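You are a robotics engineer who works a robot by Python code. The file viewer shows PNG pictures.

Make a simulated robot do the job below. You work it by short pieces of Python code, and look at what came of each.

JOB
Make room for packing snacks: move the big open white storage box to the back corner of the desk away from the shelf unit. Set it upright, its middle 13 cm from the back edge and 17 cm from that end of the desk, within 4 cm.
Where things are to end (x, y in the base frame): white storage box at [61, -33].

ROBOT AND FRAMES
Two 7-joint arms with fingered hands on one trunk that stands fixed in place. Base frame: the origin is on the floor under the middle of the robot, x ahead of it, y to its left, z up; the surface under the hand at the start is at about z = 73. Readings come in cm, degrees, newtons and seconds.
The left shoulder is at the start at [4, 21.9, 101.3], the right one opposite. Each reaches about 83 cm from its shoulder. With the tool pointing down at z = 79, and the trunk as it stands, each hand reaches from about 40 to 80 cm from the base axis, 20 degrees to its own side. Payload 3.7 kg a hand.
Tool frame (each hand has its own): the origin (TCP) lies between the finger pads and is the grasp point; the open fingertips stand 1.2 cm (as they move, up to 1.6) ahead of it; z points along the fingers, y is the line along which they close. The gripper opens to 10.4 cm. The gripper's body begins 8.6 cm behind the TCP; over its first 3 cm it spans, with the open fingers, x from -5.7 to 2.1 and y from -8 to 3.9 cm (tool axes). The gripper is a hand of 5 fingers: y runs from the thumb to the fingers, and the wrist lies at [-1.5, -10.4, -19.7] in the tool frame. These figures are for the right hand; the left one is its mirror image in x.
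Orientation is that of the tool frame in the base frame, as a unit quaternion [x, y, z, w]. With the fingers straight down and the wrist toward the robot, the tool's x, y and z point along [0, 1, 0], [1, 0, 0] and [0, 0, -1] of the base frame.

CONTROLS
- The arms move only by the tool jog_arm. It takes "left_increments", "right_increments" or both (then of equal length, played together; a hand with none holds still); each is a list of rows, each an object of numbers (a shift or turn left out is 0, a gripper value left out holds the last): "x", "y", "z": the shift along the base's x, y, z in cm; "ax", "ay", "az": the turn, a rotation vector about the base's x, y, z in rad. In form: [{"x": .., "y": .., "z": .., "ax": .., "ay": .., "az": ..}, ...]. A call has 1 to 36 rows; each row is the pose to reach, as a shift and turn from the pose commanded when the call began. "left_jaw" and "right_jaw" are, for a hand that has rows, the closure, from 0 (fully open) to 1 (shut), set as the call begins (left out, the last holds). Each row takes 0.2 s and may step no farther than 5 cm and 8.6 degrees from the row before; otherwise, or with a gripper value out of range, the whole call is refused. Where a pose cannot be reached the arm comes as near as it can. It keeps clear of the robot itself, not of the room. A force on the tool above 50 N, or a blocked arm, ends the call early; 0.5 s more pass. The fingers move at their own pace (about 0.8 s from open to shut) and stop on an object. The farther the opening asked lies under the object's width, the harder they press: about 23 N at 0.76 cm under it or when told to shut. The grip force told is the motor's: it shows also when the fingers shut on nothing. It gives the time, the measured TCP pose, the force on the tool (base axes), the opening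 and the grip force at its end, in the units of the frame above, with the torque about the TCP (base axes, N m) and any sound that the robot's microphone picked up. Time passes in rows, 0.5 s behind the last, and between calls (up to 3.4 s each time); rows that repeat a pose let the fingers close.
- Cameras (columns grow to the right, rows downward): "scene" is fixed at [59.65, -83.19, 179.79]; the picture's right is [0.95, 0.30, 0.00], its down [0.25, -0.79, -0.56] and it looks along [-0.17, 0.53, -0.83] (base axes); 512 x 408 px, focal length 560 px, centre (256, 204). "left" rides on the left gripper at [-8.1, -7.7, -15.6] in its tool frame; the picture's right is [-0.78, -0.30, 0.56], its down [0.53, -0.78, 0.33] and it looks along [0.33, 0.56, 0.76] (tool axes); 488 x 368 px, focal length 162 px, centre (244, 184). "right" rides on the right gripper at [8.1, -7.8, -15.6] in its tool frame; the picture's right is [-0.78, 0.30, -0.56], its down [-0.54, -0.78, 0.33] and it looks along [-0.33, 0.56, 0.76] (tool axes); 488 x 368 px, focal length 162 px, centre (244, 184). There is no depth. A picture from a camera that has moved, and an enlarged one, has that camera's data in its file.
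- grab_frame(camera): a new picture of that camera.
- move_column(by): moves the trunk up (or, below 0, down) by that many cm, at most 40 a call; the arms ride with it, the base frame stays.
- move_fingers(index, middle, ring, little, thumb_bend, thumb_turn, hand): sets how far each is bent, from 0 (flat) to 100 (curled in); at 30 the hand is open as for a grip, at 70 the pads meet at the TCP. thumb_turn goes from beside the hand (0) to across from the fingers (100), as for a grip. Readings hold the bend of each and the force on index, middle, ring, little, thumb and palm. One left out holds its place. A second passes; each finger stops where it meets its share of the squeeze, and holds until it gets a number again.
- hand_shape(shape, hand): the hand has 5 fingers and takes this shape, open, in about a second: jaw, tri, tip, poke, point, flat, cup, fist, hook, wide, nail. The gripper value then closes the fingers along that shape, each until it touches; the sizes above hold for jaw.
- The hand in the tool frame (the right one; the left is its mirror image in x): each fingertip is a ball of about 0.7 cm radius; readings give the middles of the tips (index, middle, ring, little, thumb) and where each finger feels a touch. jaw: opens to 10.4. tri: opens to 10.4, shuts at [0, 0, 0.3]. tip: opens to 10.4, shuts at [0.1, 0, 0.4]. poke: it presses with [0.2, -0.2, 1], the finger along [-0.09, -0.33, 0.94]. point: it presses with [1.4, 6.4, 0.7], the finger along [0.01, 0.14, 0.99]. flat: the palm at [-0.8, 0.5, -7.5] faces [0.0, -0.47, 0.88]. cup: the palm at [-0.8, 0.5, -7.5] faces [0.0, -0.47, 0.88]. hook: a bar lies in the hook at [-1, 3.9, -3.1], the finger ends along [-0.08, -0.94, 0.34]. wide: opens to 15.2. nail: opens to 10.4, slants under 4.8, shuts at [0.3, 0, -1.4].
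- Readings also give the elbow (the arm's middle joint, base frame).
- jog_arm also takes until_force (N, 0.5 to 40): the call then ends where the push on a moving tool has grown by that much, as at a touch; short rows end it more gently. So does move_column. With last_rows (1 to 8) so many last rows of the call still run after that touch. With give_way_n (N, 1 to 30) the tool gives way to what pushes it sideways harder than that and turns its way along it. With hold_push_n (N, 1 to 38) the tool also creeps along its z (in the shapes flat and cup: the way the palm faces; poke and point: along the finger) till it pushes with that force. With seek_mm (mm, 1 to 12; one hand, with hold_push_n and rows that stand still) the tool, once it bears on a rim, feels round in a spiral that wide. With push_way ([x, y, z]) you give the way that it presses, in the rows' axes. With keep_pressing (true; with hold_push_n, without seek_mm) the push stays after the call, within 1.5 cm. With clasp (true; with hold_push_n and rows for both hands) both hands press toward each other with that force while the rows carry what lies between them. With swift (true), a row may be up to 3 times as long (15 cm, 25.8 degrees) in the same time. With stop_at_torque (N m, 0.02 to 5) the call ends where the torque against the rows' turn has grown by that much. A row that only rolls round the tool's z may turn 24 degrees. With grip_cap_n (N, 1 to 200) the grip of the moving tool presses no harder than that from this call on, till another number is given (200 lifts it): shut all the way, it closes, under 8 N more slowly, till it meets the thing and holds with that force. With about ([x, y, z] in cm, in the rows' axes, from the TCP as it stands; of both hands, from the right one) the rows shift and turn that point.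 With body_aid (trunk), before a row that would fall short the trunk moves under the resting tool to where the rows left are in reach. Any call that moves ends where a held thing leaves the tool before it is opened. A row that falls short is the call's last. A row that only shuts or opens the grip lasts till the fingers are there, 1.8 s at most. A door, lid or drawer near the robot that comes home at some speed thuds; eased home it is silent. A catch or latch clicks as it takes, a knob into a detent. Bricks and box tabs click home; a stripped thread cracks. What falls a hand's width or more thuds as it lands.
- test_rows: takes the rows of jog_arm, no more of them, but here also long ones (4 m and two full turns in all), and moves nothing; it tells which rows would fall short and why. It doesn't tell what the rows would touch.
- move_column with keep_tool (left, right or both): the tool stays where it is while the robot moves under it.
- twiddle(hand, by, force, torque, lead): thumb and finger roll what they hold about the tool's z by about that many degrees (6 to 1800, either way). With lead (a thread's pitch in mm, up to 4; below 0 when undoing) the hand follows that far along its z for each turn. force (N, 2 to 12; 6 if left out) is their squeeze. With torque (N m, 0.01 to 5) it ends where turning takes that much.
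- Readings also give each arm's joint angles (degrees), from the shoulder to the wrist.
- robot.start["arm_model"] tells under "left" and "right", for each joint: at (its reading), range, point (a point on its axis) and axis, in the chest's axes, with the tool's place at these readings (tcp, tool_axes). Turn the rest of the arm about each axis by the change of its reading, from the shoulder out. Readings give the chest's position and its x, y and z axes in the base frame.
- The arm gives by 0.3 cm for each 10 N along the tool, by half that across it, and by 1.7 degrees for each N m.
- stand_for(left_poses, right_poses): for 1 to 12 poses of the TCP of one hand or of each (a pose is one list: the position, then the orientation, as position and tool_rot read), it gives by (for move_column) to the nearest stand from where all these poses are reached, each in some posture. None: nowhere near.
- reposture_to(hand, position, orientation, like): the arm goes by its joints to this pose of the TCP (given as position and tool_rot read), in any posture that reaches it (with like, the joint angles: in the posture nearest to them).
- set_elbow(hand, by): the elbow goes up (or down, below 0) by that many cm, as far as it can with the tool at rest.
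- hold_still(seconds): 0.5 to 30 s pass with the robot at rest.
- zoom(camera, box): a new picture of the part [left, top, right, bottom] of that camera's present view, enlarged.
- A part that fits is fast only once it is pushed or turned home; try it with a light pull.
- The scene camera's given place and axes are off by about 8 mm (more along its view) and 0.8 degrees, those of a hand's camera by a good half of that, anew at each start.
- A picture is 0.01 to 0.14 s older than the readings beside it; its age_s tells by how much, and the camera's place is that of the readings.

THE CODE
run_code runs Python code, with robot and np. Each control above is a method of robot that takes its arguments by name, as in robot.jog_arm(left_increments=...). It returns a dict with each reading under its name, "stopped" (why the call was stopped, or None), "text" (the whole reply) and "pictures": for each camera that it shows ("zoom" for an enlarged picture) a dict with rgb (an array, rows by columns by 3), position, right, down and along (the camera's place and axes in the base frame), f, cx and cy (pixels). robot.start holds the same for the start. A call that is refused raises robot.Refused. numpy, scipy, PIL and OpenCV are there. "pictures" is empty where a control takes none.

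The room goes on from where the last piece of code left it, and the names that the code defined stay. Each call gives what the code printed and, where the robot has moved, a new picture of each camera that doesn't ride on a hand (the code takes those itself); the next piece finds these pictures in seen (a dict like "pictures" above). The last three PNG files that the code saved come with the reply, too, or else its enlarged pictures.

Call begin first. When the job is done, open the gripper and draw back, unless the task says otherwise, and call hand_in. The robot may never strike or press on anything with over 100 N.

Request:
begin()

```text
The code runs in /workdir/runs/start0.
time_s: 0.0
left_position: [42.15, -5.78, 98.19]
left_tool_rot: [0.707, 0.707, 0.001, 0.0]
left_ft_force: [0.6, 0.8, 0.2]
left_moment: [-0.02, 0.01, 0.01]
left_finger_gap: 10.37
left_grasp_force: 0.0
left_shape: jaw
left_bend: [30.0, 30.0, 30.0, 30.0, 30.0, 97.0]
left_finger forces: [0.0, 0.0, 0.0, 0.0, 0.0, 0.1]
left_fingertips: [[-0.66, 5.82, 0.22], [1.02, 5.9, 0.4], [2.77, 6.01, 0.1], [4.32, 5.73, -1.92], [-0.01, -5.92, 0.21]]
left_joint angles: [108.0, 8.2, -76.3, 102.2, -106.6, 104.0, -90.3]
left_elbow: [34.14, 24.42, 111.42]
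right_position: [31.02, -40.16, 101.08]
right_tool_rot: [0.707, 0.708, 0.001, -0.001]
right_ft_force: [-0.5, -0.7, -0.1]
right_moment: [0.0, 0.03, 0.0]
right_finger_gap: 10.35
right_grasp_force: 0.0
right_shape: jaw
right_bend: [30.0, 30.0, 30.0, 30.0, 30.0, 97.0]
right_finger forces: [0.0, 0.0, 0.1, 0.0, 0.0, 0.0]
right_fingertips: [[0.63, 5.76, 0.32], [-1.06, 5.84, 0.36], [-2.78, 5.87, -0.01], [-4.33, 5.66, -1.9], [0.0, -5.9, 0.26]]
right_joint angles: [55.0, 113.3, -21.1, 123.8, 107.8, -76.6, 23.8]
right_elbow: [-4.91, -51.1, 109.55]
trunk travel left (down, up): [-25.0, 22.1]
chest position: [-0.04, -0.25, 101.31]
chest axes: [[1.0, -0.0002, -0.0002], [0.0002, 1.0, 0.0021], [0.0002, -0.0021, 1.0]]
at 0 s; pictures: scene
```

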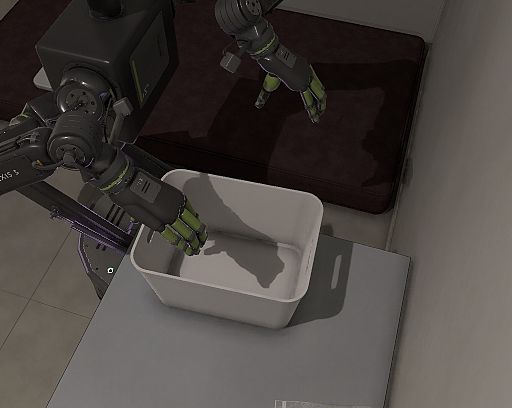

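```python
import numpy as np
from PIL import Image
print(robot.start.keys())
print(robot.start['arm_model'])
def save(p,name,s=2):
    im=Image.fromarray(np.asarray(p['rgb']).astype(np.uint8))
    im=im.resize((int(im.width*s),int(im.height*s)),Image.LANCZOS); im.save(name)
P={}
for c in ['scene','left','right']:
    r=robot.grab_frame(camera=c)
    P[c]=r['pictures'][c]
    print({k:v for k,v in P[c].items() if k!='rgb'})
    save(P[c],c+'.png',2)
```

```text
dict_keys(['stopped', 'text', 'time_s', 'left_position', 'left_tool_rot', 'left_ft_force', 'left_moment', 'left_finger_gap', 'left_grasp_force', 'left_shape', 'left_bend', 'left_finger forces', 'left_fingertips', 'left_joint angles', 'left_elbow', 'right_position', 'right_tool_rot', 'right_ft_force', 'right_moment', 'right_finger_gap', 'right_grasp_force', 'right_shape', 'right_bend', 'right_finger forces', 'right_fingertips', 'right_joint angles', 'right_elbow', 'trunk travel left (down, up)', 'chest position', 'chest axes', 'pictures', 'arm_model'])
{'left': {'at': [108.05, 8.17, -76.3, 102.17, -106.58, 104.0, -90.25], 'range': [[-66.0, 170.0], [-23.0, 147.0], [-147.0, 147.0], [2.0, 144.0], [-164.0, 164.0], [-115.0, 115.0], [-172.0, 172.0]], 'point': [[3.98, 15.27, 0.03], [3.98, 22.13, 0.01], [12.94, 23.48, 2.93], [33.95, 24.73, 10.28], [34.48, 15.52, 12.86], [31.66, -3.79, 16.83], [34.97, -3.8, 12.43]], 'axis': [[0.0, -1.0, 0.0021], [-0.31, 0.002, 0.9507], [-0.9411, -0.1427, -0.3065], [0.3331, -0.2364, -0.9128], [0.1419, 0.9696, -0.1993], [0.7984, 0.007, 0.6021], [-0.6022, 0.0027, 0.7984]], 'slides': [False, False, False, False, False, False, False], 'tcp': [42.11, -5.35, -2.89], 'tool_axes': [[-0.0004, 1.0, -0.0037], [1.0, 0.0004, 0.0004], [0.0004, -0.0037, -1.0]]}, 'right': {'at': [54.98, 113.31, -21.12, 123.85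, 107.77, -76.61, 23.79], 'range': [[-66.0, 170.0], [-23.0, 147.0], [-147.0, 147.0], [2.0, 144.0], [-164.0, 164.0], [-115.0, 115.0], [-172.0, 172.0]], 'point': [[3.98, -14.85, 0.09], [3.98, -21.7, 0.1], [0.9, -30.44, 2.28], [-4.69, -51.1, 8.51], [3.64, -49.09, 12.81], [20.57, -41.25, 19.77], [23.88, -41.27, 15.38]], 'axis': [[0.0, -1.0, 0.0021], [-0.5737, -0.0017, -0.8191], [-0.3241, -0.9179, 0.2289], [-0.495, 0.3707, 0.7859], [0.8501, 0.3939, 0.3496], [0.3224, -0.9141, 0.2459], [0.602, -0.0025, -0.7985]], 'slides': [False, False, False, False, False, False, False], 'tcp': [31.01, -39.81, 0.04], 'tool_axes': [[-0.0003, 1.0, -0.0033], [1.0, 0.0003, 0.0002], [0.0002, -0.0033, -1.0]]}}
{'position': array([ 59.65, -83.19, 179.79]), 'right': array([0.954 , 0.2998, 0.    ]), 'down': array([ 0.2486, -0.7909, -0.5591]), 'along': array([-0.1676,  0.5334, -0.8291]), 'f': 560.5, 'cx': 256.0, 'cy': 204.0, 'age_s': 0.035}
{'position': array([ 34.43, -13.82, 113.98]), 'right': array([-0.2961, -0.775 , -0.5582]), 'down': array([-0.7776,  0.535 , -0.3303]), 'along': array([ 0.5546,  0.3362, -0.7612]), 'f': 161.8, 'cx': 244.0, 'cy': 184.0, 'age_s': 0.022}
{'position': array([ 23.36, -32.17, 116.6 ]), 'right': array([ 0.2956, -0.7768,  0.5561]), 'down': array([-0.7774, -0.5339, -0.3324]), 'along': array([ 0.5551, -0.3341, -0.7617]), 'f': 161.8, 'cx': 244.0, 'cy': 184.0, 'age_s': 0.034}
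at 0 s; pictures: scene.png, left.png, right.png
```

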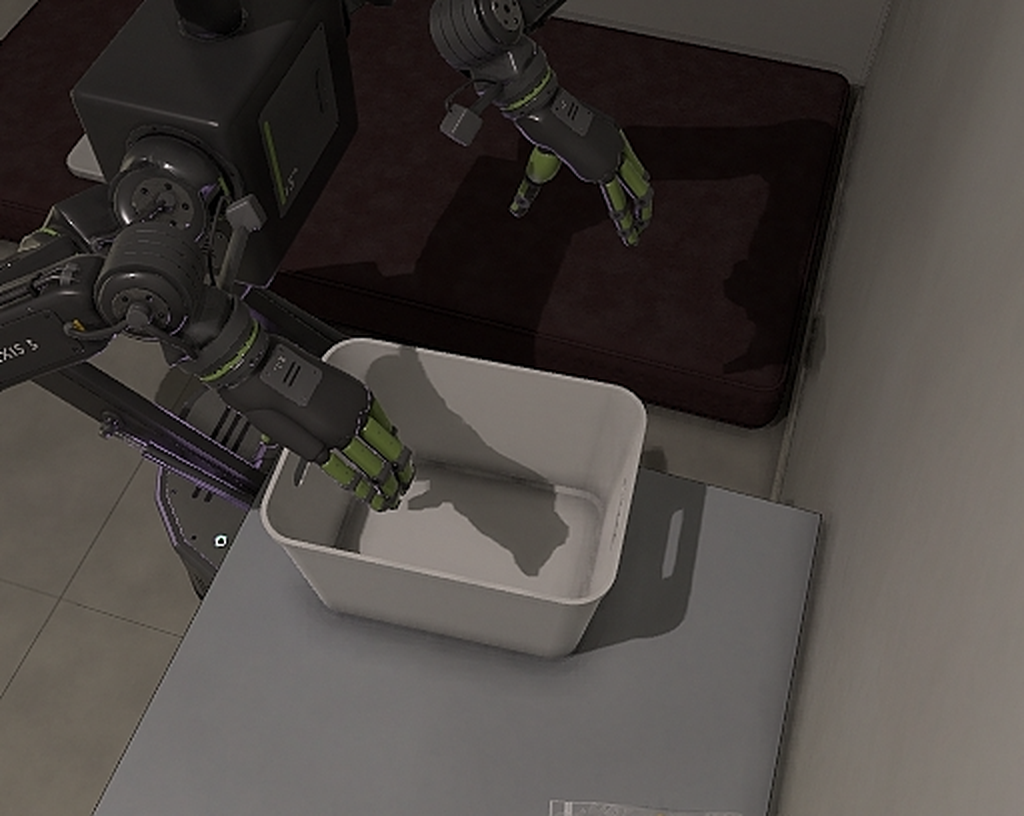

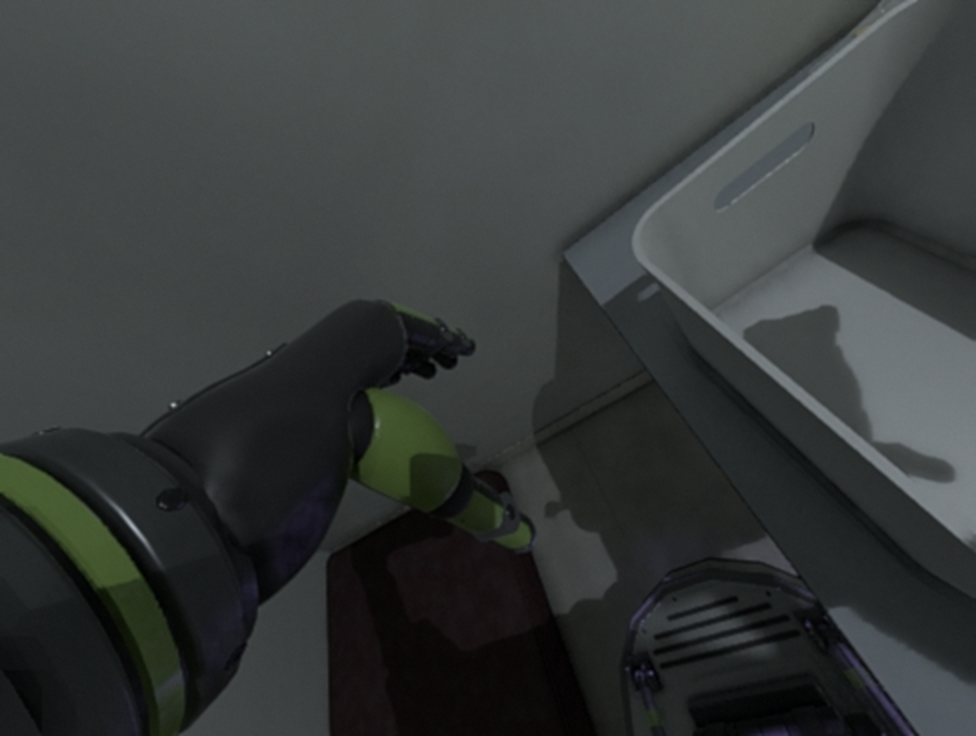

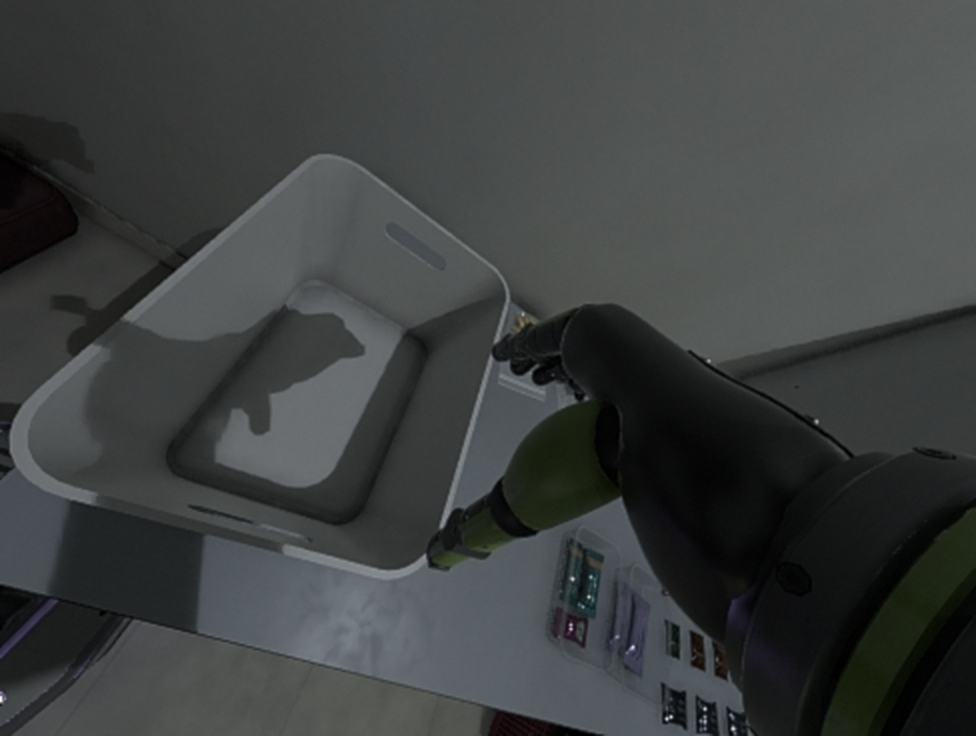

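```python
def ray(p,u,v):
    d=np.array(p['along'])+np.array(p['right'])*(u-p['cx'])/p['f']+np.array(p['down'])*(v-p['cy'])/p['f']
    return np.array(p['position']),d/np.linalg.norm(d)
def onz(p,u,v,z):
    o,d=ray(p,u,v); return o+d*(z-o[2])/d[2]
def proj(p,X):
    X=np.asarray(X,float)-p['position']; z=X@p['along']
    return np.stack([p['cx']+p['f']*(X@p['right'])/z,p['cy']+p['f']*(X@p['down'])/z],-1)
def tri(obs):
    A=np.zeros((3,3));b=np.zeros(3)
    for p,u,v in obs:
        o,d=ray(p,u,v);M=np.eye(3)-np.outer(d,d);A+=M;b+=M@o
    X=np.linalg.solve(A,b)
    return X,[np.round(proj(p,X)-[u,v],1) for p,u,v in obs]
np.set_printoptions(precision=2,suppress=True)
S=P['scene'];L=P['left'];R=P['right']
for uv in [(411,257),(384,407),(47,407),(125,255),(322,234)]: print(uv,onz(S,*uv,73))
print(tri([(S,411,257),(L,282,127)]))
print('handle far',tri([(L,383,83),(R,208,123),(S,311,252)]))
print('corner far left',tri([(L,319,117),(R,163,77),(S,320,197)]))
print('corner far right',tri([(R,253,142),(S,300,299)]))
print('corner near right',tri([(R,203,287),(S,133,262)]))
print('corner near left',tri([(R,6,222),(S,170,171)]))
z=robot.zoom(camera='scene',box=[110,150,350,340]); save(z['pictures']['zoom'],'z.png',2); Z=z['pictures']['zoom']; print({k:v for k,v in Z.items() if k!='rgb'},Z['rgb'].shape)
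```

```text
(411, 257) [ 74.15 -17.62  73.  ]
(384, 407) [ 74.17 -50.54  73.  ]
(47, 407) [ 14.8 -69.2  73. ]
(125, 255) [ 15.  -35.7  73. ]
(322, 234) [ 54.43 -17.75  73.  ]
(array([ 74.76, -16.2 ,  71.94]), [array([ 2.7, -2.4]), array([2.4, 0.4])])
handle far (array([ 54.19, -30.76,  87.16]), [array([1.2, 2.9]), array([ 1.4, -0.8]), array([ 0.7, -0.4])])
corner far left (array([ 53.  , -19.92,  90.73]), [array([1.1, 4.5]), array([4.6, 1.1]), array([ 1.1, -2.8])])
corner far right (array([ 54.83, -42.04,  90.24]), [array([0.2, 0.7]), array([ 0.7, -0.7])])
corner near right (array([ 23.33, -43.82,  88.99]), [array([-0. , -2.8]), array([-2.1,  0. ])])
corner near left (array([ 21.94, -20.87,  87.8 ]), [array([3.3, 5.2]), array([ 2.3, -2. ])])
{'position': array([ 59.65, -83.19, 179.79]), 'right': array([0.95, 0.3 , 0.  ]), 'down': array([ 0.25, -0.79, -0.56]), 'along': array([-0.17,  0.53, -0.83]), 'f': 1195.7, 'cx': 311.5, 'cy': 116.5, 'age_s': 0.035} (408, 512, 3)
at 0 s; pictures: z.png
```

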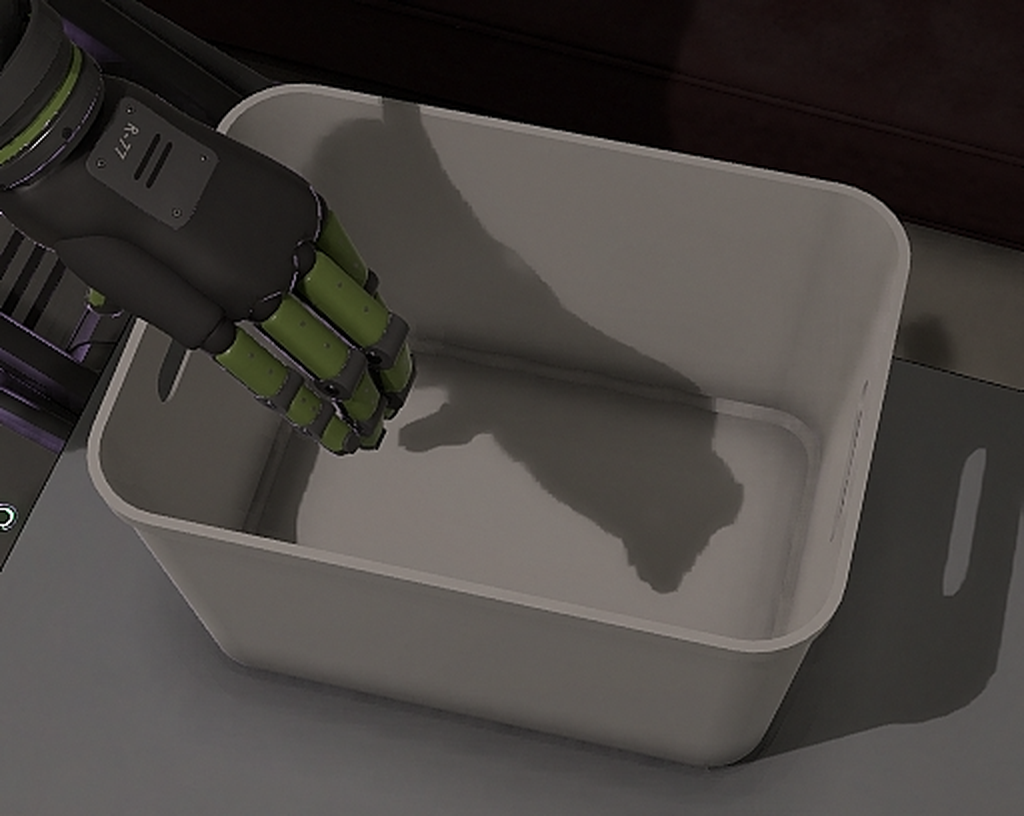

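```python
from scipy.optimize import least_squares
from scipy.spatial.transform import Rotation as Rot
import cv2
def rr_sd(q,a,b,r):
    d=np.abs(q)-[a-r,b-r]
    return np.linalg.norm(np.maximum(d,0),axis=-1)+np.minimum(d.max(-1),0)-r
def rr_pts(cx,cy,th,a,b,r,z,n=12):
    pts=[]
    for k,(sx,sy) in enumerate([(1,1),(-1,1),(-1,-1),(1,-1)]):
        for t in np.linspace(0,np.pi/2,n):
            pts.append([sx*(a-r)+r*np.cos(t+k*np.pi/2),sy*(b-r)+r*np.sin(t+k*np.pi/2)])
    pts=np.array(pts);c,s=np.cos(th),np.sin(th)
    pts=pts@np.array([[c,s],[-s,c]])+[cx,cy]
    return np.c_[pts,np.full(len(pts),z)]
zp=np.array([(290,84),(600,137),(850,184),(890,205),(910,250),(900,320),(875,450),(845,590),(820,632),(760,652),(600,622),(400,581),(150,528),(105,500),(87,455),(100,405),(135,325),(225,120),(250,95)])/2
rp=np.array([(325,154),(355,162),(420,210),(495,268),(510,295),(490,380),(455,500),(420,568),(385,579),(250,545),(100,508),(30,485),(10,445),(25,400),(150,295),(290,172)])/2
lp=np.array([(880,14),(760,110),(655,203),(633,245),(645,272),(750,365),(900,495),(970,553)])/2
def adj(p,d):
    q=dict(p);Rm=Rot.from_rotvec(d[3:]).as_matrix()
    q['position']=p['position']+d[:3]
    for k in['right','down','along']:q[k]=Rm@p[k]
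    return q
def res(x):
    cx,cy,th,a,b,r,z=x[:7];out=[]
    c,s=np.cos(th),np.sin(th)
    for i,(p,pts,sg) in enumerate([(Z,zp,1),(R,rp,.55),(L,lp,.55)]):
        d=x[7+6*i:13+6*i];q=adj(p,d)
        W=np.array([onz(q,u,v,z) for u,v in pts])[:,:2]-[cx,cy]
        out+=list(rr_sd(W@np.array([[c,-s],[s,c]]),a,b,r)/0.15)
        out+=list(d[:3]/(0.6*sg))+list(d[3:]/(np.radians(.5)*sg))
    return np.array(out)
f=least_squares(res,np.r_[39,-32,0,17,12,3,89,np.zeros(18)])
print(f.x[:7],np.degrees(f.x[2]),f.cost);print(f.x[7:].reshape(3,6)*[1,1,1,57,57,57])
box0=f.x[:7].copy(); dS=f.x[7:13].copy()
def overlay(p,curves,name,s=2,gain=1.6):
    im=np.clip(np.asarray(p['rgb']).astype(float)*gain,0,255).astype(np.uint8)
    im=cv2.resize(im,None,fx=s,fy=s,interpolation=cv2.INTER_CUBIC)
    for C in curves:
        uv=proj(p,C)*s
        cv2.polylines(im,[uv.astype(np.int32)],True,(255,0,0),1)
    Image.fromarray(im).save(name)
overlay(adj(R,f.x[13:19]),[rr_pts(*box0)],'r.png')
overlay(adj(S,dS),[rr_pts(*box0),rr_pts(61,-33,np.pi/2,*box0[3:])],'s.png')
Sa=adj(S,dS)
for uv in [(411,257),(384,407),(47,407),(125,255),(322,234),(276,400),(370,406)]: print(uv,onz(Sa,*uv,73))
for uv in [(388,248),(410,150),(428,50)]: print('floor',uv,onz(Sa,*uv,0))
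z=robot.zoom(camera='scene',box=[260,208,512,408]); overlay(z['pictures']['zoom'],[],'z.png')
```

```text
[ 38.36 -31.66   0.08  16.32  12.03   4.16  91.72] 4.30563862340035 10.751706523502703
[[-0.04  0.14  0.38  0.72  0.22 -0.01]
 [ 0.3   0.17  0.19 -0.01 -0.29  0.16]
 [-0.29 -0.22 -0.3   0.12  0.18 -0.2 ]]
(411, 257) [ 73.86 -15.42  73.  ]
(384, 407) [ 73.82 -48.83  73.  ]
(47, 407) [ 14.03 -67.6   73.  ]
(125, 255) [ 14.06 -33.68  73.  ]
(322, 234) [ 53.93 -15.51  73.  ]
(276, 400) [ 54.3  -53.62  73.  ]
(370, 406) [ 71.3  -49.43  73.  ]
floor (388, 248) [74.86 31.9   0.  ]
floor (410, 150) [75.53 81.81  0.  ]
floor (428, 50) [ 74.36 147.51   0.  ]
at 0 s; pictures: r.png, s.png, z.png
```

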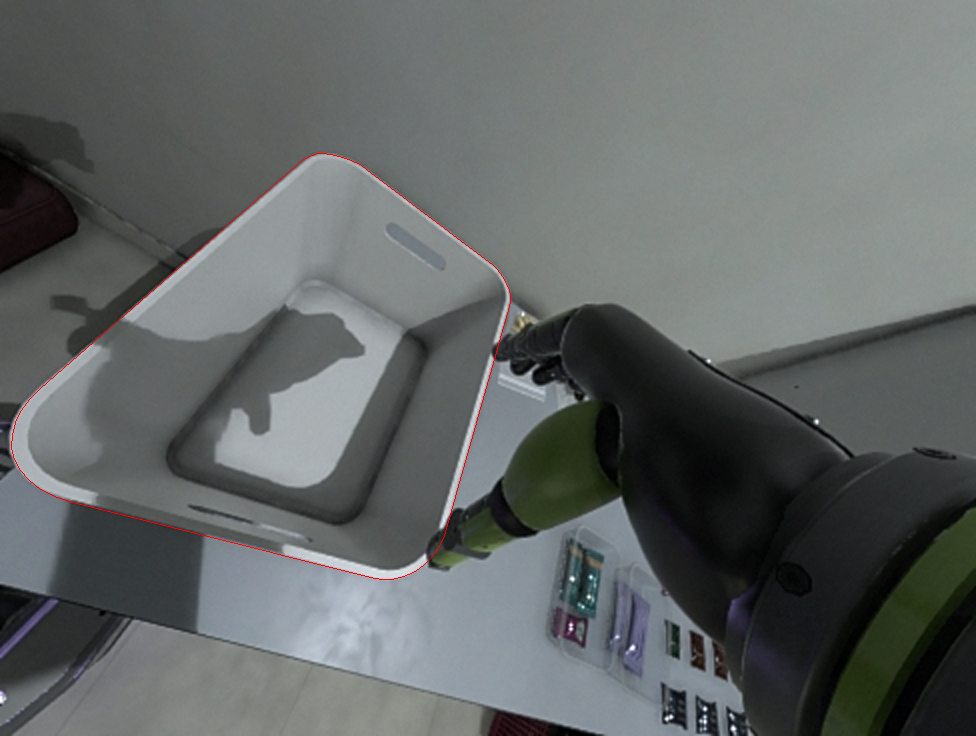

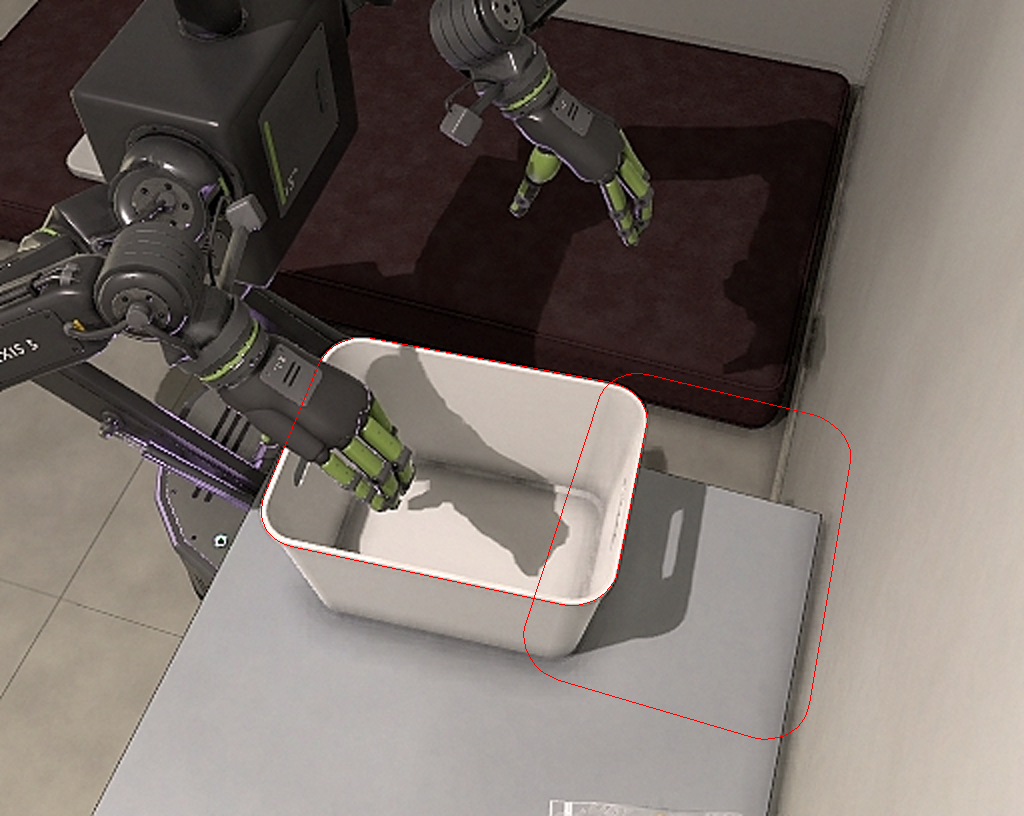

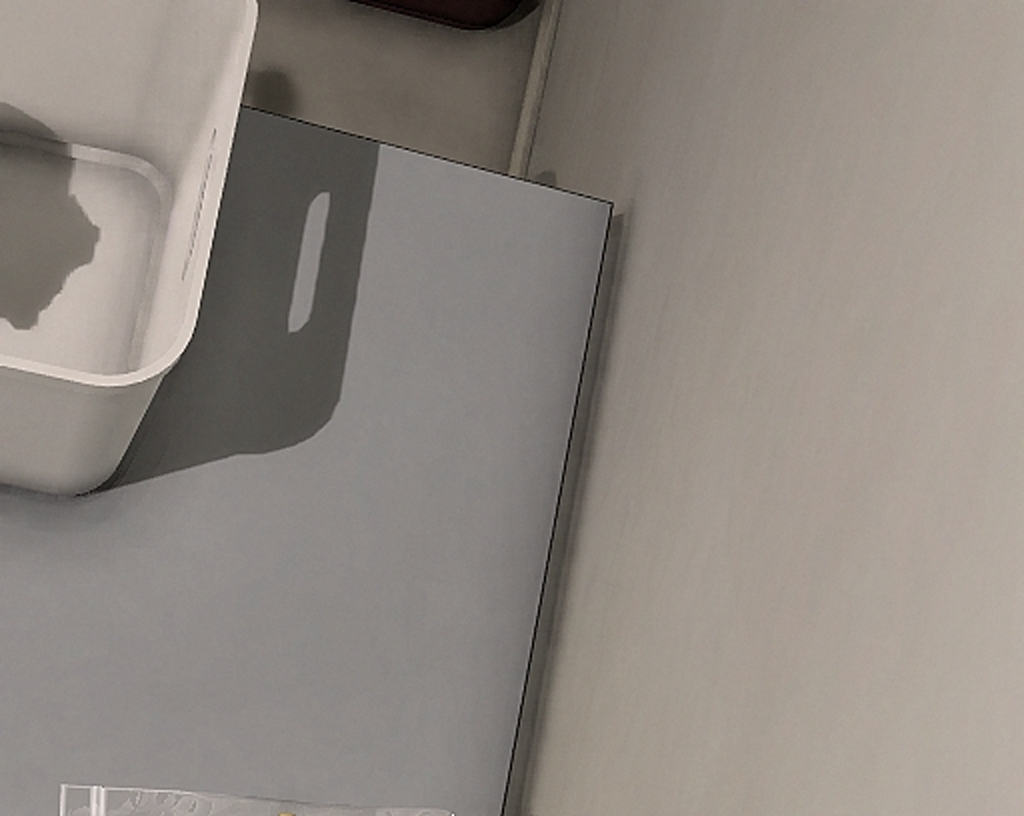

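```python
AM=robot.start['arm_model']
def fk(h,q,chest=np.array([0,-.25,101.3])):
    m=AM[h];Rm=np.eye(3);t=np.zeros(3);pts=[]
    for i in range(7):
        a=np.array(m['axis'][i]);p=np.array(m['point'][i])
        pts.append(Rm@p+t+chest)
        Ri=Rot.from_rotvec(a/np.linalg.norm(a)*np.radians(q[i]-m['at'][i])).as_matrix()
        t=t+Rm@(p-Ri@p);Rm=Rm@Ri
    return Rm@np.array(m['tcp'])+t+chest,Rm@np.array(m['tool_axes']).T,np.array(pts)
def Rtool(yaw,roll=0,pitch=0):
    # yaw: direction of tool y (deg); roll about tool y; pitch about tool x
    R0=np.array([[0,1,0],[1,0,0],[0,0,-1.]])
    return Rot.from_euler('z',yaw,degrees=True).as_matrix()@R0@Rot.from_euler('y',roll,degrees=True).as_matrix()@Rot.from_euler('x',pitch,degrees=True).as_matrix()
def ik(h,p,Rm,q0=None,cz=101.3):
    m=AM[h];lo,hi=np.array(m['range']).T
    q0=np.clip(m['at'] if q0 is None else q0,lo+3.1,hi-3.1)
    def r(q):
        pp,RR,_=fk(h,q,np.array([0,-.25,cz]))
        return np.r_[pp-p,20*Rot.from_matrix(RR@Rm.T).as_rotvec(),0.0005*(q-q0)]
    s=least_squares(r,q0,bounds=(lo+3,hi-3),max_nfev=60)
    return s.x,np.linalg.norm(s.fun[:6])
def wrist(h,p,Rm): return p+Rm@np.array([-1.5 if h=='right' else 1.5,-10.4,-19.7])
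SH={'left':np.array([4,21.9,101.3]),'right':np.array([4,-21.9,101.3])}
def gp(c,ang,d,z=88.5): return np.array([c[0]+d*np.cos(np.radians(ang)),c[1]+d*np.sin(np.radians(ang)),z])
for nm,c,ang,d in [('start long',(38.4,-31.7),94.3,11.6),('mid long ccw',(42,-33),135,11.6),('mid short ccw',(42,-33),45,15.9),('mid long cw',(42,-33),50,11.6),('mid short cw',(42,-33),140,15.9),('end',(61,-33),90,15.9)]:
    for h,a in [('left',ang),('right',ang+180)]:
        p=gp(c,a,d)
        for flip in [180,0]:
            print(nm,h,p,'wrist out' if flip else 'wrist in ',[round(np.linalg.norm(wrist(h,p,Rtool(a+flip,r))-SH[h])) for r in (-45,-30,-15,0,15,30,45)])
```

```text
start long left [ 37.53 -20.13  88.5 ] wrist out [57, 54, 50, 47, 44, 41, 38]
start long left [ 37.53 -20.13  88.5 ] wrist in  [57, 58, 60, 62, 65, 67, 70]
start long right [ 39.27 -43.27  88.5 ] wrist out [40, 43, 46, 50, 53, 56, 59]
start long right [ 39.27 -43.27  88.5 ] wrist in  [48, 45, 40, 35, 31, 26, 23]
mid long ccw left [ 33.8 -24.8  88.5] wrist out [44, 44, 44, 45, 47, 49, 50]
mid long ccw left [ 33.8 -24.8  88.5] wrist in  [70, 69, 67, 66, 65, 65, 65]
mid long ccw right [ 50.2 -41.2  88.5] wrist out [57, 58, 59, 61, 62, 64, 66]
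mid long ccw right [ 50.2 -41.2  88.5] wrist in  [48, 46, 43, 41, 38, 37, 36]
mid short ccw left [ 53.24 -21.76  88.5 ] wrist out [82, 78, 74, 69, 64, 59, 55]
mid short ccw left [ 53.24 -21.76  88.5 ] wrist in  [51, 55, 60, 65, 70, 75, 79]
mid short ccw right [ 30.76 -44.24  88.5 ] wrist out [23, 28, 33, 38, 42, 47, 50]
mid short ccw right [ 30.76 -44.24  88.5 ] wrist in  [50, 46, 41, 37, 32, 27, 24]
mid long cw left [ 49.46 -24.11  88.5 ] wrist out [80, 76, 71, 66, 61, 56, 52]
mid long cw left [ 49.46 -24.11  88.5 ] wrist in  [52, 56, 60, 65, 70, 75, 79]
mid long cw right [ 34.54 -41.89  88.5 ] wrist out [24, 29, 34, 39, 44, 48, 52]
mid long cw right [ 34.54 -41.89  88.5 ] wrist in  [51, 47, 43, 38, 34, 29, 26]
mid short cw left [ 29.82 -22.78  88.5 ] wrist out [38, 39, 40, 42, 44, 46, 49]
mid short cw left [ 29.82 -22.78  88.5 ] wrist in  [67, 66, 64, 62, 61, 60, 59]
mid short cw right [ 54.18 -43.22  88.5 ] wrist out [63, 63, 64, 65, 67, 68, 70]
mid short cw right [ 54.18 -43.22  88.5 ] wrist in  [51, 49, 47, 45, 43, 42, 42]
end left [ 61.  -17.1  88.5] wrist out [77, 74, 70, 65, 61, 56, 53]
end left [ 61.  -17.1  88.5] wrist in  [65, 67, 71, 75, 79, 82, 86]
end right [ 61.  -48.9  88.5] wrist out [58, 61, 65, 70, 74, 78, 81]
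end right [ 61.  -48.9  88.5] wrist in  [72, 68, 63, 58, 53, 49, 45]
at 0 s; pictures: none, as the robot has not moved
```

```python
def boxpt(c,yaw,u,v,z):
    a=np.radians(yaw);return np.array([c[0]+u*np.cos(a)-v*np.sin(a),c[1]+u*np.sin(a)+v*np.cos(a),z])
def grip1(c,yaw,z=88.5):
    return {'left':(boxpt(c,yaw,-5,11.5,z),Rtool(yaw-90,15)),'right':(boxpt(c,yaw,5,-11.5,z),Rtool(yaw+90,-15))}
def grip2(c,yaw,z=89.5):
    return {'left':(boxpt(c,yaw,-15.9,0,z),Rtool(yaw,30)),'right':(boxpt(c,yaw,15.9,0,z),Rtool(yaw,20))}
def pose7(p,Rm): return [float(v) for v in list(p)+list(Rot.from_matrix(Rm).as_quat())]
q={'left':None,'right':None}
for nm,g in [('g1 start',grip1((38.4,-31.7),4.3)),('g1 end',grip1((41,-33),-45)),('g2 start',grip2((41,-33),-45)),('g2 end',grip2((61,-33),-90))]:
    for h in g:
        q[h],e=ik(h,*g[h],q[h]);print(nm,h,g[h][0],np.round(q[h]),round(e,2),'elbow',fk(h,q[h])[2][3],'wrist',wrist(h,*g[h]),round(np.linalg.norm(wrist(h,*g[h])-SH[h])))
    print(robot.stand_for(left_poses=[pose7(*g['left'])],right_poses=[pose7(*g['right'])])['text'])
```

```text
g1 start left [ 32.55 -20.61  88.5 ] [ 102.   -3.  -87.  104. -106.   60. -156.] 0.0 elbow [ 34.82  18.11 108.01] wrist [ 28.13 -10.51 107.92] 41
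g1 start right [ 44.25 -42.79  88.5 ] [  56.   70.  -30.   80.  112. -100.  -87.] 0.0 elbow [ 14.49 -51.52  96.37] wrist [ 41.39 -53.44 107.92] 49
by: 0.0
g1 end left [ 45.6  -21.33  88.5 ] [ 122.  -20. -141.   54. -161.  -61. -112.] 1.01 elbow [ 29.78   9.85 115.46] wrist [ 50.37 -11.4  107.92] 57
g1 end right [ 36.4  -44.67  88.5 ] [  12.   53.   37.  115.   79. -109.  -38.] 0.0 elbow [  9.44 -48.02  84.06] wrist [ 26.47 -49.44 107.92] 36
by: 0.0
g2 start left [ 29.76 -21.76  89.5 ] [ 116.  -20.  -90.  101. -112.   88. -111.] 2.68 elbow [ 30.24   9.17 113.92] wrist [ 16.36 -20.45 107.31] 45
g2 start right [ 52.24 -44.24  89.5 ] [  42.   33.   13.  103.   20. -109.   38.] 0.0 elbow [ 23.   -39.71  83.15] wrist [ 39.13 -42.65 107.5 ] 41
by: None
g2 end left [ 61.  -17.1  89.5] [ 124.  -12. -140.   74.  -90.    3. -169.] 4.68 elbow [ 30.22  14.04 117.45] wrist [ 52.45  -6.7  107.31] 57
g2 end right [ 61.  -48.9  89.5] [  61.   26.   -5.   71.  -14. -105.   73.] 0.0 elbow [ 30.01 -35.59  89.29] wrist [ 52.85 -38.5  107.5 ] 52
by: 0.0
at 0 s; pictures: scene
```

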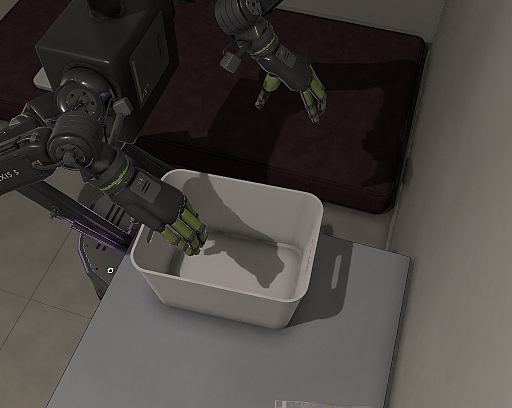

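```python
def rodr(a,t):
    K=np.array([[0,-a[2],a[1]],[a[2],0,-a[0]],[-a[1],a[0],0]]);return np.eye(3)+np.sin(t)*K+(1-np.cos(t))*K@K
MD={h:dict(ax=np.array(AM[h]['axis'])/np.linalg.norm(AM[h]['axis'],axis=1)[:,None],pt=np.array(AM[h]['point']),at=np.array(AM[h]['at']),tcp=np.array(AM[h]['tcp']),R=Rot.from_matrix(np.array(AM[h]['tool_axes']).T).as_matrix(),lo=np.array(AM[h]['range'])[:,0],hi=np.array(AM[h]['range'])[:,1]) for h in AM}
def fkj(h,q,cz=101.3):
    m=MD[h];Rm=np.eye(3);t=np.array([0,-.25,cz]);pts=np.zeros((7,3));axs=np.zeros((7,3))
    for i in range(7):
        pts[i]=Rm@m['pt'][i]+t;axs[i]=Rm@m['ax'][i]
        Ri=rodr(m['ax'][i],np.radians(q[i]-m['at'][i]));t=t+Rm@(m['pt'][i]-Ri@m['pt'][i]);Rm=Rm@Ri
    p=Rm@m['tcp']+t
    return p,Rm@m['R'],pts,np.r_[np.cross(axs,p-pts).T,20*axs.T]
def ik2(h,p,Rm,q,cz=101.3,it=60):
    m=MD[h];q=np.array(q,float)
    for k in range(it):
        pp,RR,pts,J=fkj(h,q,cz)
        e=np.r_[p-pp,20*Rot.from_matrix(Rm@RR.T).as_rotvec()]
        Ji=J.T@np.linalg.inv(J@J.T+1.0*np.eye(6))
        g=np.exp(-(q-m['lo'])/15)-np.exp(-(m['hi']-q)/15)
        dq=np.degrees(Ji@e)+(np.eye(7)-Ji@J)@g*(15 if k<it-5 else 0)
        dq*=min(1,20/max(1e-6,np.abs(dq).max()));q=np.clip(q+dq,m['lo'],m['hi'])
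    return q,np.linalg.norm(e),min((q-m['lo']).min(),(m['hi']-q).min()),pts
seeds={'left':[MD['left']['at'],[108,8,-76,102,74,-104,90],[70,0,-30,70,0,-60,0],[70,0,-30,70,0,60,150]],'right':[MD['right']['at'],[55,113,-21,124,-72,76,-156],[42,33,13,103,20,-109,38]]}
def chk(h,f,n=4,cz=101.3):
    out=[]
    for s in seeds[h]:
        q=s;mm=99;ee=0;qs=[]
        for t in np.linspace(0,1,n):
            q,e,mg,pts=ik2(h,*f(t),q,cz,it=40 if t==0 else 20);mm=min(mm,mg);ee=max(ee,e);qs.append((np.round(q).astype(int),np.round(pts[3]).astype(int)))
        if ee<0.3: out.append((round(mm),qs[0],qs[-1]))
    return sorted(out,key=lambda x:-x[0])
def mk(c0,y0,c1,y1,u,v,dy,roll,z=89,pitch=0):
    def f(t):
        c=np.array(c0)*(1-t)+np.array(c1)*t;y=y0*(1-t)+y1*t
        return boxpt(c,y,u,v,z),Rtool(y+dy,roll,pitch)
    return f
def show(nm,h,f,cz=101.3):
    o=chk(h,f,cz=cz);print(nm,h,[x[0] for x in o],*( [*o[0][1],*o[0][2]] if o else []))
c0=(38.4,-31.7)
for roll in (15,30,45):
    show(f'CCW1 r{roll}','left',mk(c0,4.3,(44,-31),50,5,11.5,-90,roll))
    show(f'CCW2 r{roll}','left',mk((44,-31),50,(60.5,-33),90,15.9,0,180,roll))
    show(f'CW1 r{roll}','left',mk(c0,4.3,(47,-31),-50,-7,11.5,-90,roll))
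    show(f'CW2 r{roll}','left',mk((47,-31),-50,(60.5,-33),-90,-15.9,0,0,roll))
for roll in (0,-15,-30):
    show(f'CCW1 out r{roll}','right',mk(c0,4.3,(44,-31),50,-5,-11.5,90,roll))
    show(f'CW1 out r{roll}','right',mk(c0,4.3,(47,-31),-50,7,-11.5,90,roll))
for roll in (15,30):
    show(f'CCW2 in r{roll}','right',mk((44,-31),50,(60.5,-33),90,-15.9,0,180,roll))
    show(f'CW2 in r{roll}','right',mk((47,-31),-50,(60.5,-33),-90,15.9,0,0,roll))
for roll in (-45,-60):
    show(f'CCW2 out r{roll}','right',mk((44,-31),50,(60.5,-33),90,-15.9,0,0,roll))
    show(f'CW2 out r{roll}','right',mk((47,-31),-50,(60.5,-33),-90,15.9,0,180,roll))
```

```text
CCW1 r15 left [10, 10] [ 98  -1 -86  87  81 -58   2] [ 35  19 106] [110 -13 -93  92  70 -79  65] [ 33  13 112]
CCW2 r15 left []
CW1 r15 left []
CW2 r15 left [6, 6] [110  -8 -92  99  69 -74  59] [ 33  15 112] [ 95 -17 -79  24 103 -65 -57] [ 34  11 104]
CCW1 r30 left [2, 2, 2] [ 119   -4 -107   96 -106   40 -158] [ 32  18 116] [ 116  -21  -98   88 -110   85 -118] [ 30   8 114]
CCW2 r30 left [17, 17, 16] [ 90  -6 -76  47 113 -67 -91] [ 35  16 102] [ 95  -4 -88  55  91 -48 -40] [ 35  17 104]
CW1 r30 left [15, 14] [108  -8 -90 112  60 -67  37] [ 34  15 111] [ 90  -5 -76  51 118 -72 -98] [ 35  17 102]
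CW2 r30 left [7, 7] [114 -16 -95  98  65 -83  59] [ 31  11 113] [ 95  -5 -86  55  89 -49 -40] [ 35  17 104]
CCW1 r45 left []
CCW2 r45 left [23, 23] [ 87   4 -80  67 111 -48 -93] [ 36  22 100] [ 95   0 -93  70  66 -40 -22] [ 36  20 104]
CW1 r45 left [9, 9, 8] [110 -14 -94 116  47 -77  41] [ 33  12 112] [  87    6  -80   69  119  -54 -103] [ 36  23 100]
CW2 r45 left [0] [ 104  -23  -93   95   50 -101   50] [ 32   8 108] [ 95   0 -93  70  66 -40 -22] [ 36  20 104]
CCW1 out r0 right []
CW1 out r0 right [11, 10] [  94   63  -82   60  124 -104  -89] [ 20 -49 103] [ 93  88 -80  96 111 -72 -33] [  7 -54 102]
CCW1 out r-15 right []
CW1 out r-15 right [21, 18] [ 77  72 -58  75 119 -94 -91] [ 15 -52 100] [ 71  93 -59 109  99 -62 -29] [  4 -54 102]
CCW1 out r-30 right []
CW1 out r-30 right [24, 24] [  67   82  -53   87  125  -78 -101] [ 10 -53 100] [ 59  99 -51 120  83 -50 -22] [  2 -53 104]
CCW2 in r15 right [8, 5] [-21 131  15 122 -80  97  -4] [ 13 -46 121] [-56 139  36  67 -95  73 -63] [ 25 -42 114]
CW2 in r15 right [13, 8, 8] [ 55  50 -22  92  34 -98  63] [ 22 -46  91] [  81   48  -61   67   35 -102  100] [ 26 -44  99]
CCW2 in r30 right [13, 7] [-22 131  15 131 -91  97  14] [ 14 -45 121] [ -50  133   32   83 -109   64  -43] [ 22 -45 114]
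CW2 in r30 right [26, 20, 16] [  56   68  -38   97 -128   73  -99] [ 16 -51  95] [  88   59  -80   83 -137   88  -59] [ 22 -48 101]
CCW2 out r-45 right [4, 4, 4] [ 79 123 -77 140  81 -34 -40] [-11 -50 105] [  82   62  -67   47  126  -74 -126] [ 20 -49 100]
CW2 out r-45 right []
CCW2 out r-60 right []
CW2 out r-60 right []
at 0 s; pictures: none, as the robot has not moved
```

```python
last=robot.grab_frame(camera='left')
last=robot.start
def cur(h,r=None):
    r=r or last
    return np.array(r[h+'_position'],float),Rot.from_quat(r[h+'_tool_rot']).as_matrix()
def rows_for(p0,R0,poses):
    out=[]
    for p,Rm in poses:
        d=p-p0;a=Rot.from_matrix(Rm@R0.T).as_rotvec()
        out.append(dict(x=float(d[0]),y=float(d[1]),z=float(d[2]),ax=float(a[0]),ay=float(a[1]),az=float(a[2])))
    return out
def interp(a,b,n,ease=True):
    rv=Rot.from_matrix(b[1]@a[1].T).as_rotvec();ts=np.arange(1,n+1)/n
    if ease: ts=0.5*ts+0.5*(0.5-0.5*np.cos(np.pi*ts))
    return [(a[0]+(b[0]-a[0])*t,Rot.from_rotvec(rv*t).as_matrix()@a[1]) for t in ts]
def rep(r,keys=('position','tool_rot','ft_force','moment','finger_gap','grasp_force','finger forces','joint angles','elbow')):
    print('t',r['time_s'],'stopped',r['stopped'],'chest',r.get('chest position'))
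    for h in ('left','right'):
        print(' ',h,' '.join(f"{k}={r.get(h+'_'+k)}" for k in keys))
    for l in r['text'].split('\n'):
        if not l.startswith(('left_','right_','time_s','chest','trunk')): print('  >',l)
def plan(tg,step=2.0,ang=5,n=None):
    if n is None:
        n=1
        for h in tg:
            p0,R0=cur(h)
            n=max(n,int(np.ceil(np.linalg.norm(tg[h][0]-p0)/step)),int(np.ceil(np.degrees(Rot.from_matrix(tg[h][1]@R0.T).magnitude())/ang)))
    n=min(n,36)
    return {h+'_increments':rows_for(*cur(h),interp(cur(h),tg[h],n)) for h in tg}
def go(tg,step=2.0,ang=5,n=None,**kw):
    global last
    last=robot.jog_arm(**plan(tg,step,ang,n),**kw);rep(last);return last
def test(tg,**kw): print(robot.test_rows(**plan(tg,**kw))['text'])
def shots(cams=('left','right'),gain=1.7):
    out={}
    for c in cams:
        out[c]=robot.grab_frame(camera=c)['pictures'][c];overlay(out[c],[],c+'.png',gain=gain)
    return out
pl,Rl=cur('left');pr,Rr=cur('right')
go({'left':(np.array([44,6,108.]),Rl),'right':(pr+[3,-3,4],Rr)})
tgt=(np.array([42,0,106.]),Rtool(-85.7,30))
qq=ik2('left',*tgt,[108,-8,-90,112,60,-67,37]);print(qq[:3])
try:
    last=robot.reposture_to(hand='left',position=[float(v) for v in tgt[0]],orientation=pose7(*tgt)[3:],like=[float(v) for v in qq[0]]);rep(last)
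except robot.Refused as e: print('refused',e)
P1=shots()
```

```text
t 2.9 stopped None chest [0.02, -0.17, 101.32]
  left position=[44.02, 6.08, 107.95] tool_rot=[0.707, 0.707, 0.001, -0.001] ft_force=[0.2, -0.1, 0.3] moment=[-0.01, 0.01, 0.0] finger_gap=10.37 grasp_force=0.0 finger forces=[0.0, 0.0, 0.1, 0.0, 0.0, 0.0] joint angles=[122.1, 27.3, -77.6, 100.7, -92.4, 100.8, -107.3] elbow=[28.22, 34.63, 117.37]
  right position=[33.97, -43.07, 105.27] tool_rot=[0.707, 0.708, 0.001, -0.001] ft_force=[-0.6, 0.0, 0.5] moment=[0.0, -0.01, -0.05] finger_gap=10.35 grasp_force=0.2 finger forces=[0.1, 0.0, 0.0, 0.1, 0.1, 0.1] joint angles=[38.8, 109.5, -3.0, 110.8, 107.9, -82.2, 18.7] elbow=[-1.06, -51.75, 110.78]
  > left joints allow a turn about the tool's z of: [60.0, -100.0]
  > right joints allow a turn about the tool's z of: [140.0, -120.0]
(array([116.56,  32.29, -76.08, 109.75,  96.84, -68.03,  -9.58]), np.float64(1.872181339247572e-11), np.float64(34.2540084199391))
t 8.0 stopped None chest [0.1, -0.27, 101.14]
  left position=[41.88, 0.05, 106.04] tool_rot=[0.966, 0.036, 0.257, -0.01] ft_force=[-0.4, 0.2, -0.4] moment=[-0.01, 0.01, 0.0] finger_gap=10.37 grasp_force=0.1 finger forces=[0.0, 0.0, 0.0, 0.0, 0.1, 0.0] joint angles=[115.0, 32.0, -73.6, 109.5, 96.3, -70.0, -9.7] elbow=[29.07, 37.24, 113.64]
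  right position=[33.95, -43.06, 105.29] tool_rot=[0.707, 0.708, 0.001, -0.001] ft_force=[0.4, 0.3, 0.0] moment=[-0.03, 0.01, -0.03] finger_gap=10.35 grasp_force=0.1 finger forces=[0.1, 0.1, 0.0, 0.1, 0.1, 0.0] joint angles=[38.2, 109.6, -2.2, 110.4, 108.2, -82.5, 18.6] elbow=[-1.18, -51.8, 110.59]
at 8 s; pictures: scene, left.png, right.png
```

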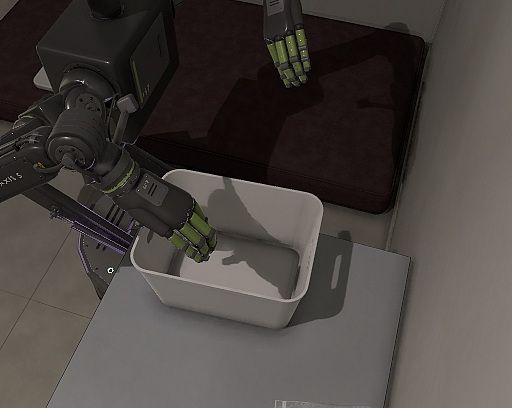

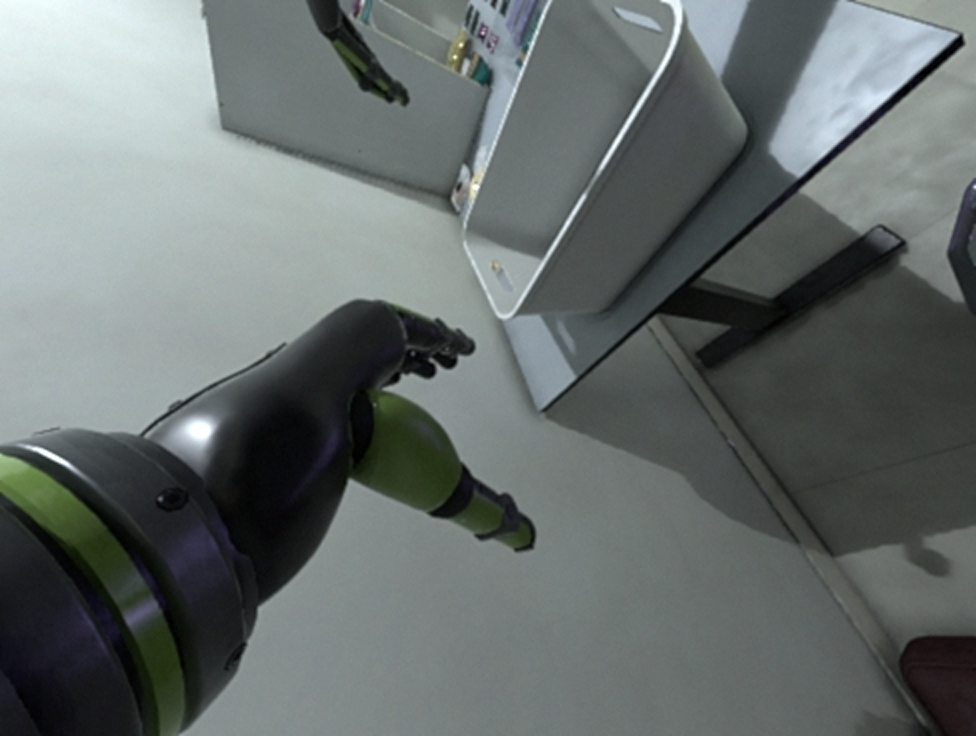

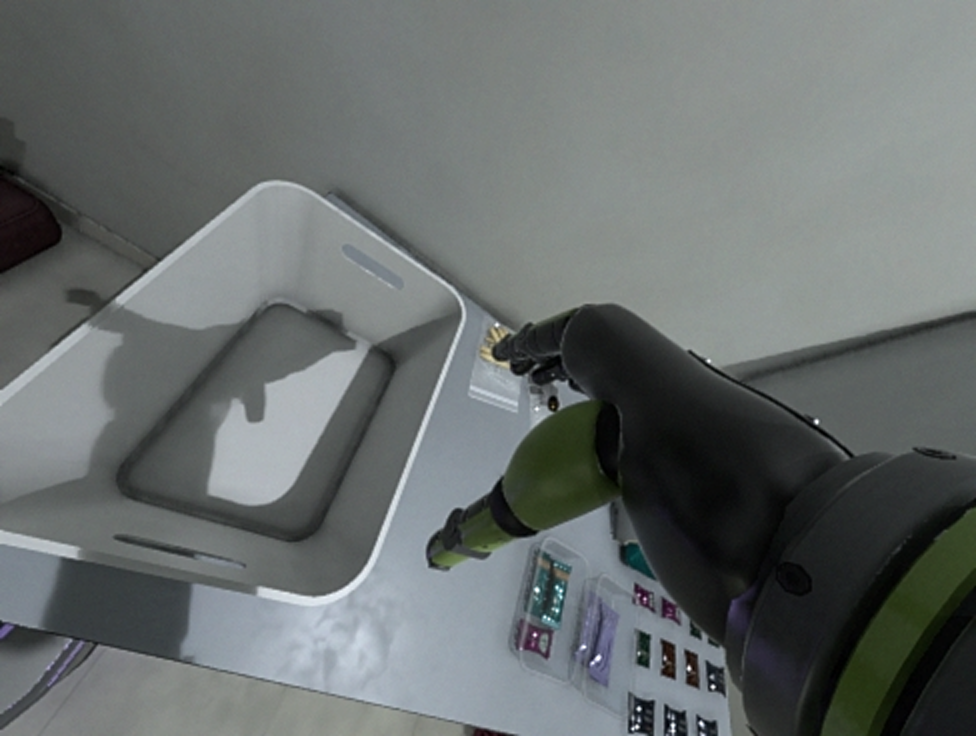

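```python
rp2=np.array([(275,180),(305,187),(380,237),(450,283),(467,308),(440,395),(400,500),(360,582),(315,606),(150,569),(20,534),(50,345),(150,271),(245,193)])/2
rp2[11]=np.array([100,311])/2
lp2=np.array([(545,5),(500,128),(464,222),(463,245),(480,285),(503,319),(520,308)])/2
def fitrim(views,x0,fix=None,verbose=True):
    # views: (pic, pts, camname); one mount error per camera
    cams=['scene','left','right']
    def cam(p,nm,x):
        d=x[7+6*cams.index(nm):13+6*cams.index(nm)];B=np.array([p['right'],p['down'],p['along']]).T
        return adj(p,np.r_[B@d[:3],B@d[3:]])
    def res(x):
        cx,cy,th,a,b,r,z=x[:7];out=[];c,s=np.cos(th),np.sin(th)
        for p,pts,nm in views:
            q=cam(p,nm,x);W=np.array([onz(q,u,v,z) for u,v in pts])[:,:2]-[cx,cy]
            out+=list(rr_sd(W@np.array([[c,-s],[s,c]]),a,b,r)/0.2)
        for i,sg in enumerate([1,.55,.55]):
            d=x[7+6*i:13+6*i];out+=list(d[:3]/(0.6*sg))+list(d[3:]/(np.radians(.5)*sg))
        return np.array(out)
    f=least_squares(res,x0,loss='soft_l1')
    print(f.x[:7],np.degrees(f.x[2]),f.cost);print(f.x[7:].reshape(3,6)*[1,1,1,57,57,57])
    return f.x,(lambda p,nm:cam(p,nm,f.x))
views=[(Z,zp,'scene'),(R,rp,'right'),(L,lp,'left'),(P1['right'],rp2,'right'),(P1['left'],lp2,'left')]
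X,cal=fitrim(views,np.r_[box0,np.zeros(18)])
overlay(cal(P1['left'],'left'),[rr_pts(*X[:7]),np.array([[14,-16,73],[74,-16,73],[74,-60,73],[14,-60,73.]])],'l0.png')
def grip1(c,yaw,z):
    return {'left':(boxpt(c,yaw,-5,11.5,z),Rtool(yaw-90,30)),'right':(boxpt(c,yaw,5,-11.5,z),Rtool(yaw+90,-20))}
g=grip1(X[:2],np.degrees(X[2]),99)
test(g,step=1.5,ang=4)
```

```text
[ 38.55 -31.73   0.07  16.35  12.05   4.09  91.7 ] 4.224571151528242 14.177488636693477
[[ 0.08 -0.16 -0.47  0.78  0.07  0.06]
 [ 0.3   0.09  0.07  0.04  0.28  0.21]
 [ 0.18 -0.44  0.01  0.31  0.02 -0.03]]
every row is in reach
left fingertips at the last pose, as now bent (base frame): [[32.9, -26.5, 98.4], [34.4, -26.5, 99.2], [35.7, -26.5, 100.4], [36.0, -26.2, 102.8], [32.5, -14.8, 98.8]]
right fingertips at the last pose, as now bent (base frame): [[43.6, -37.1, 98.4], [45.2, -36.9, 98.9], [46.7, -36.8, 99.8], [47.4, -37.0, 102.1], [45.0, -48.8, 98.7]]
at 8 s; pictures: scene, l0.png
```

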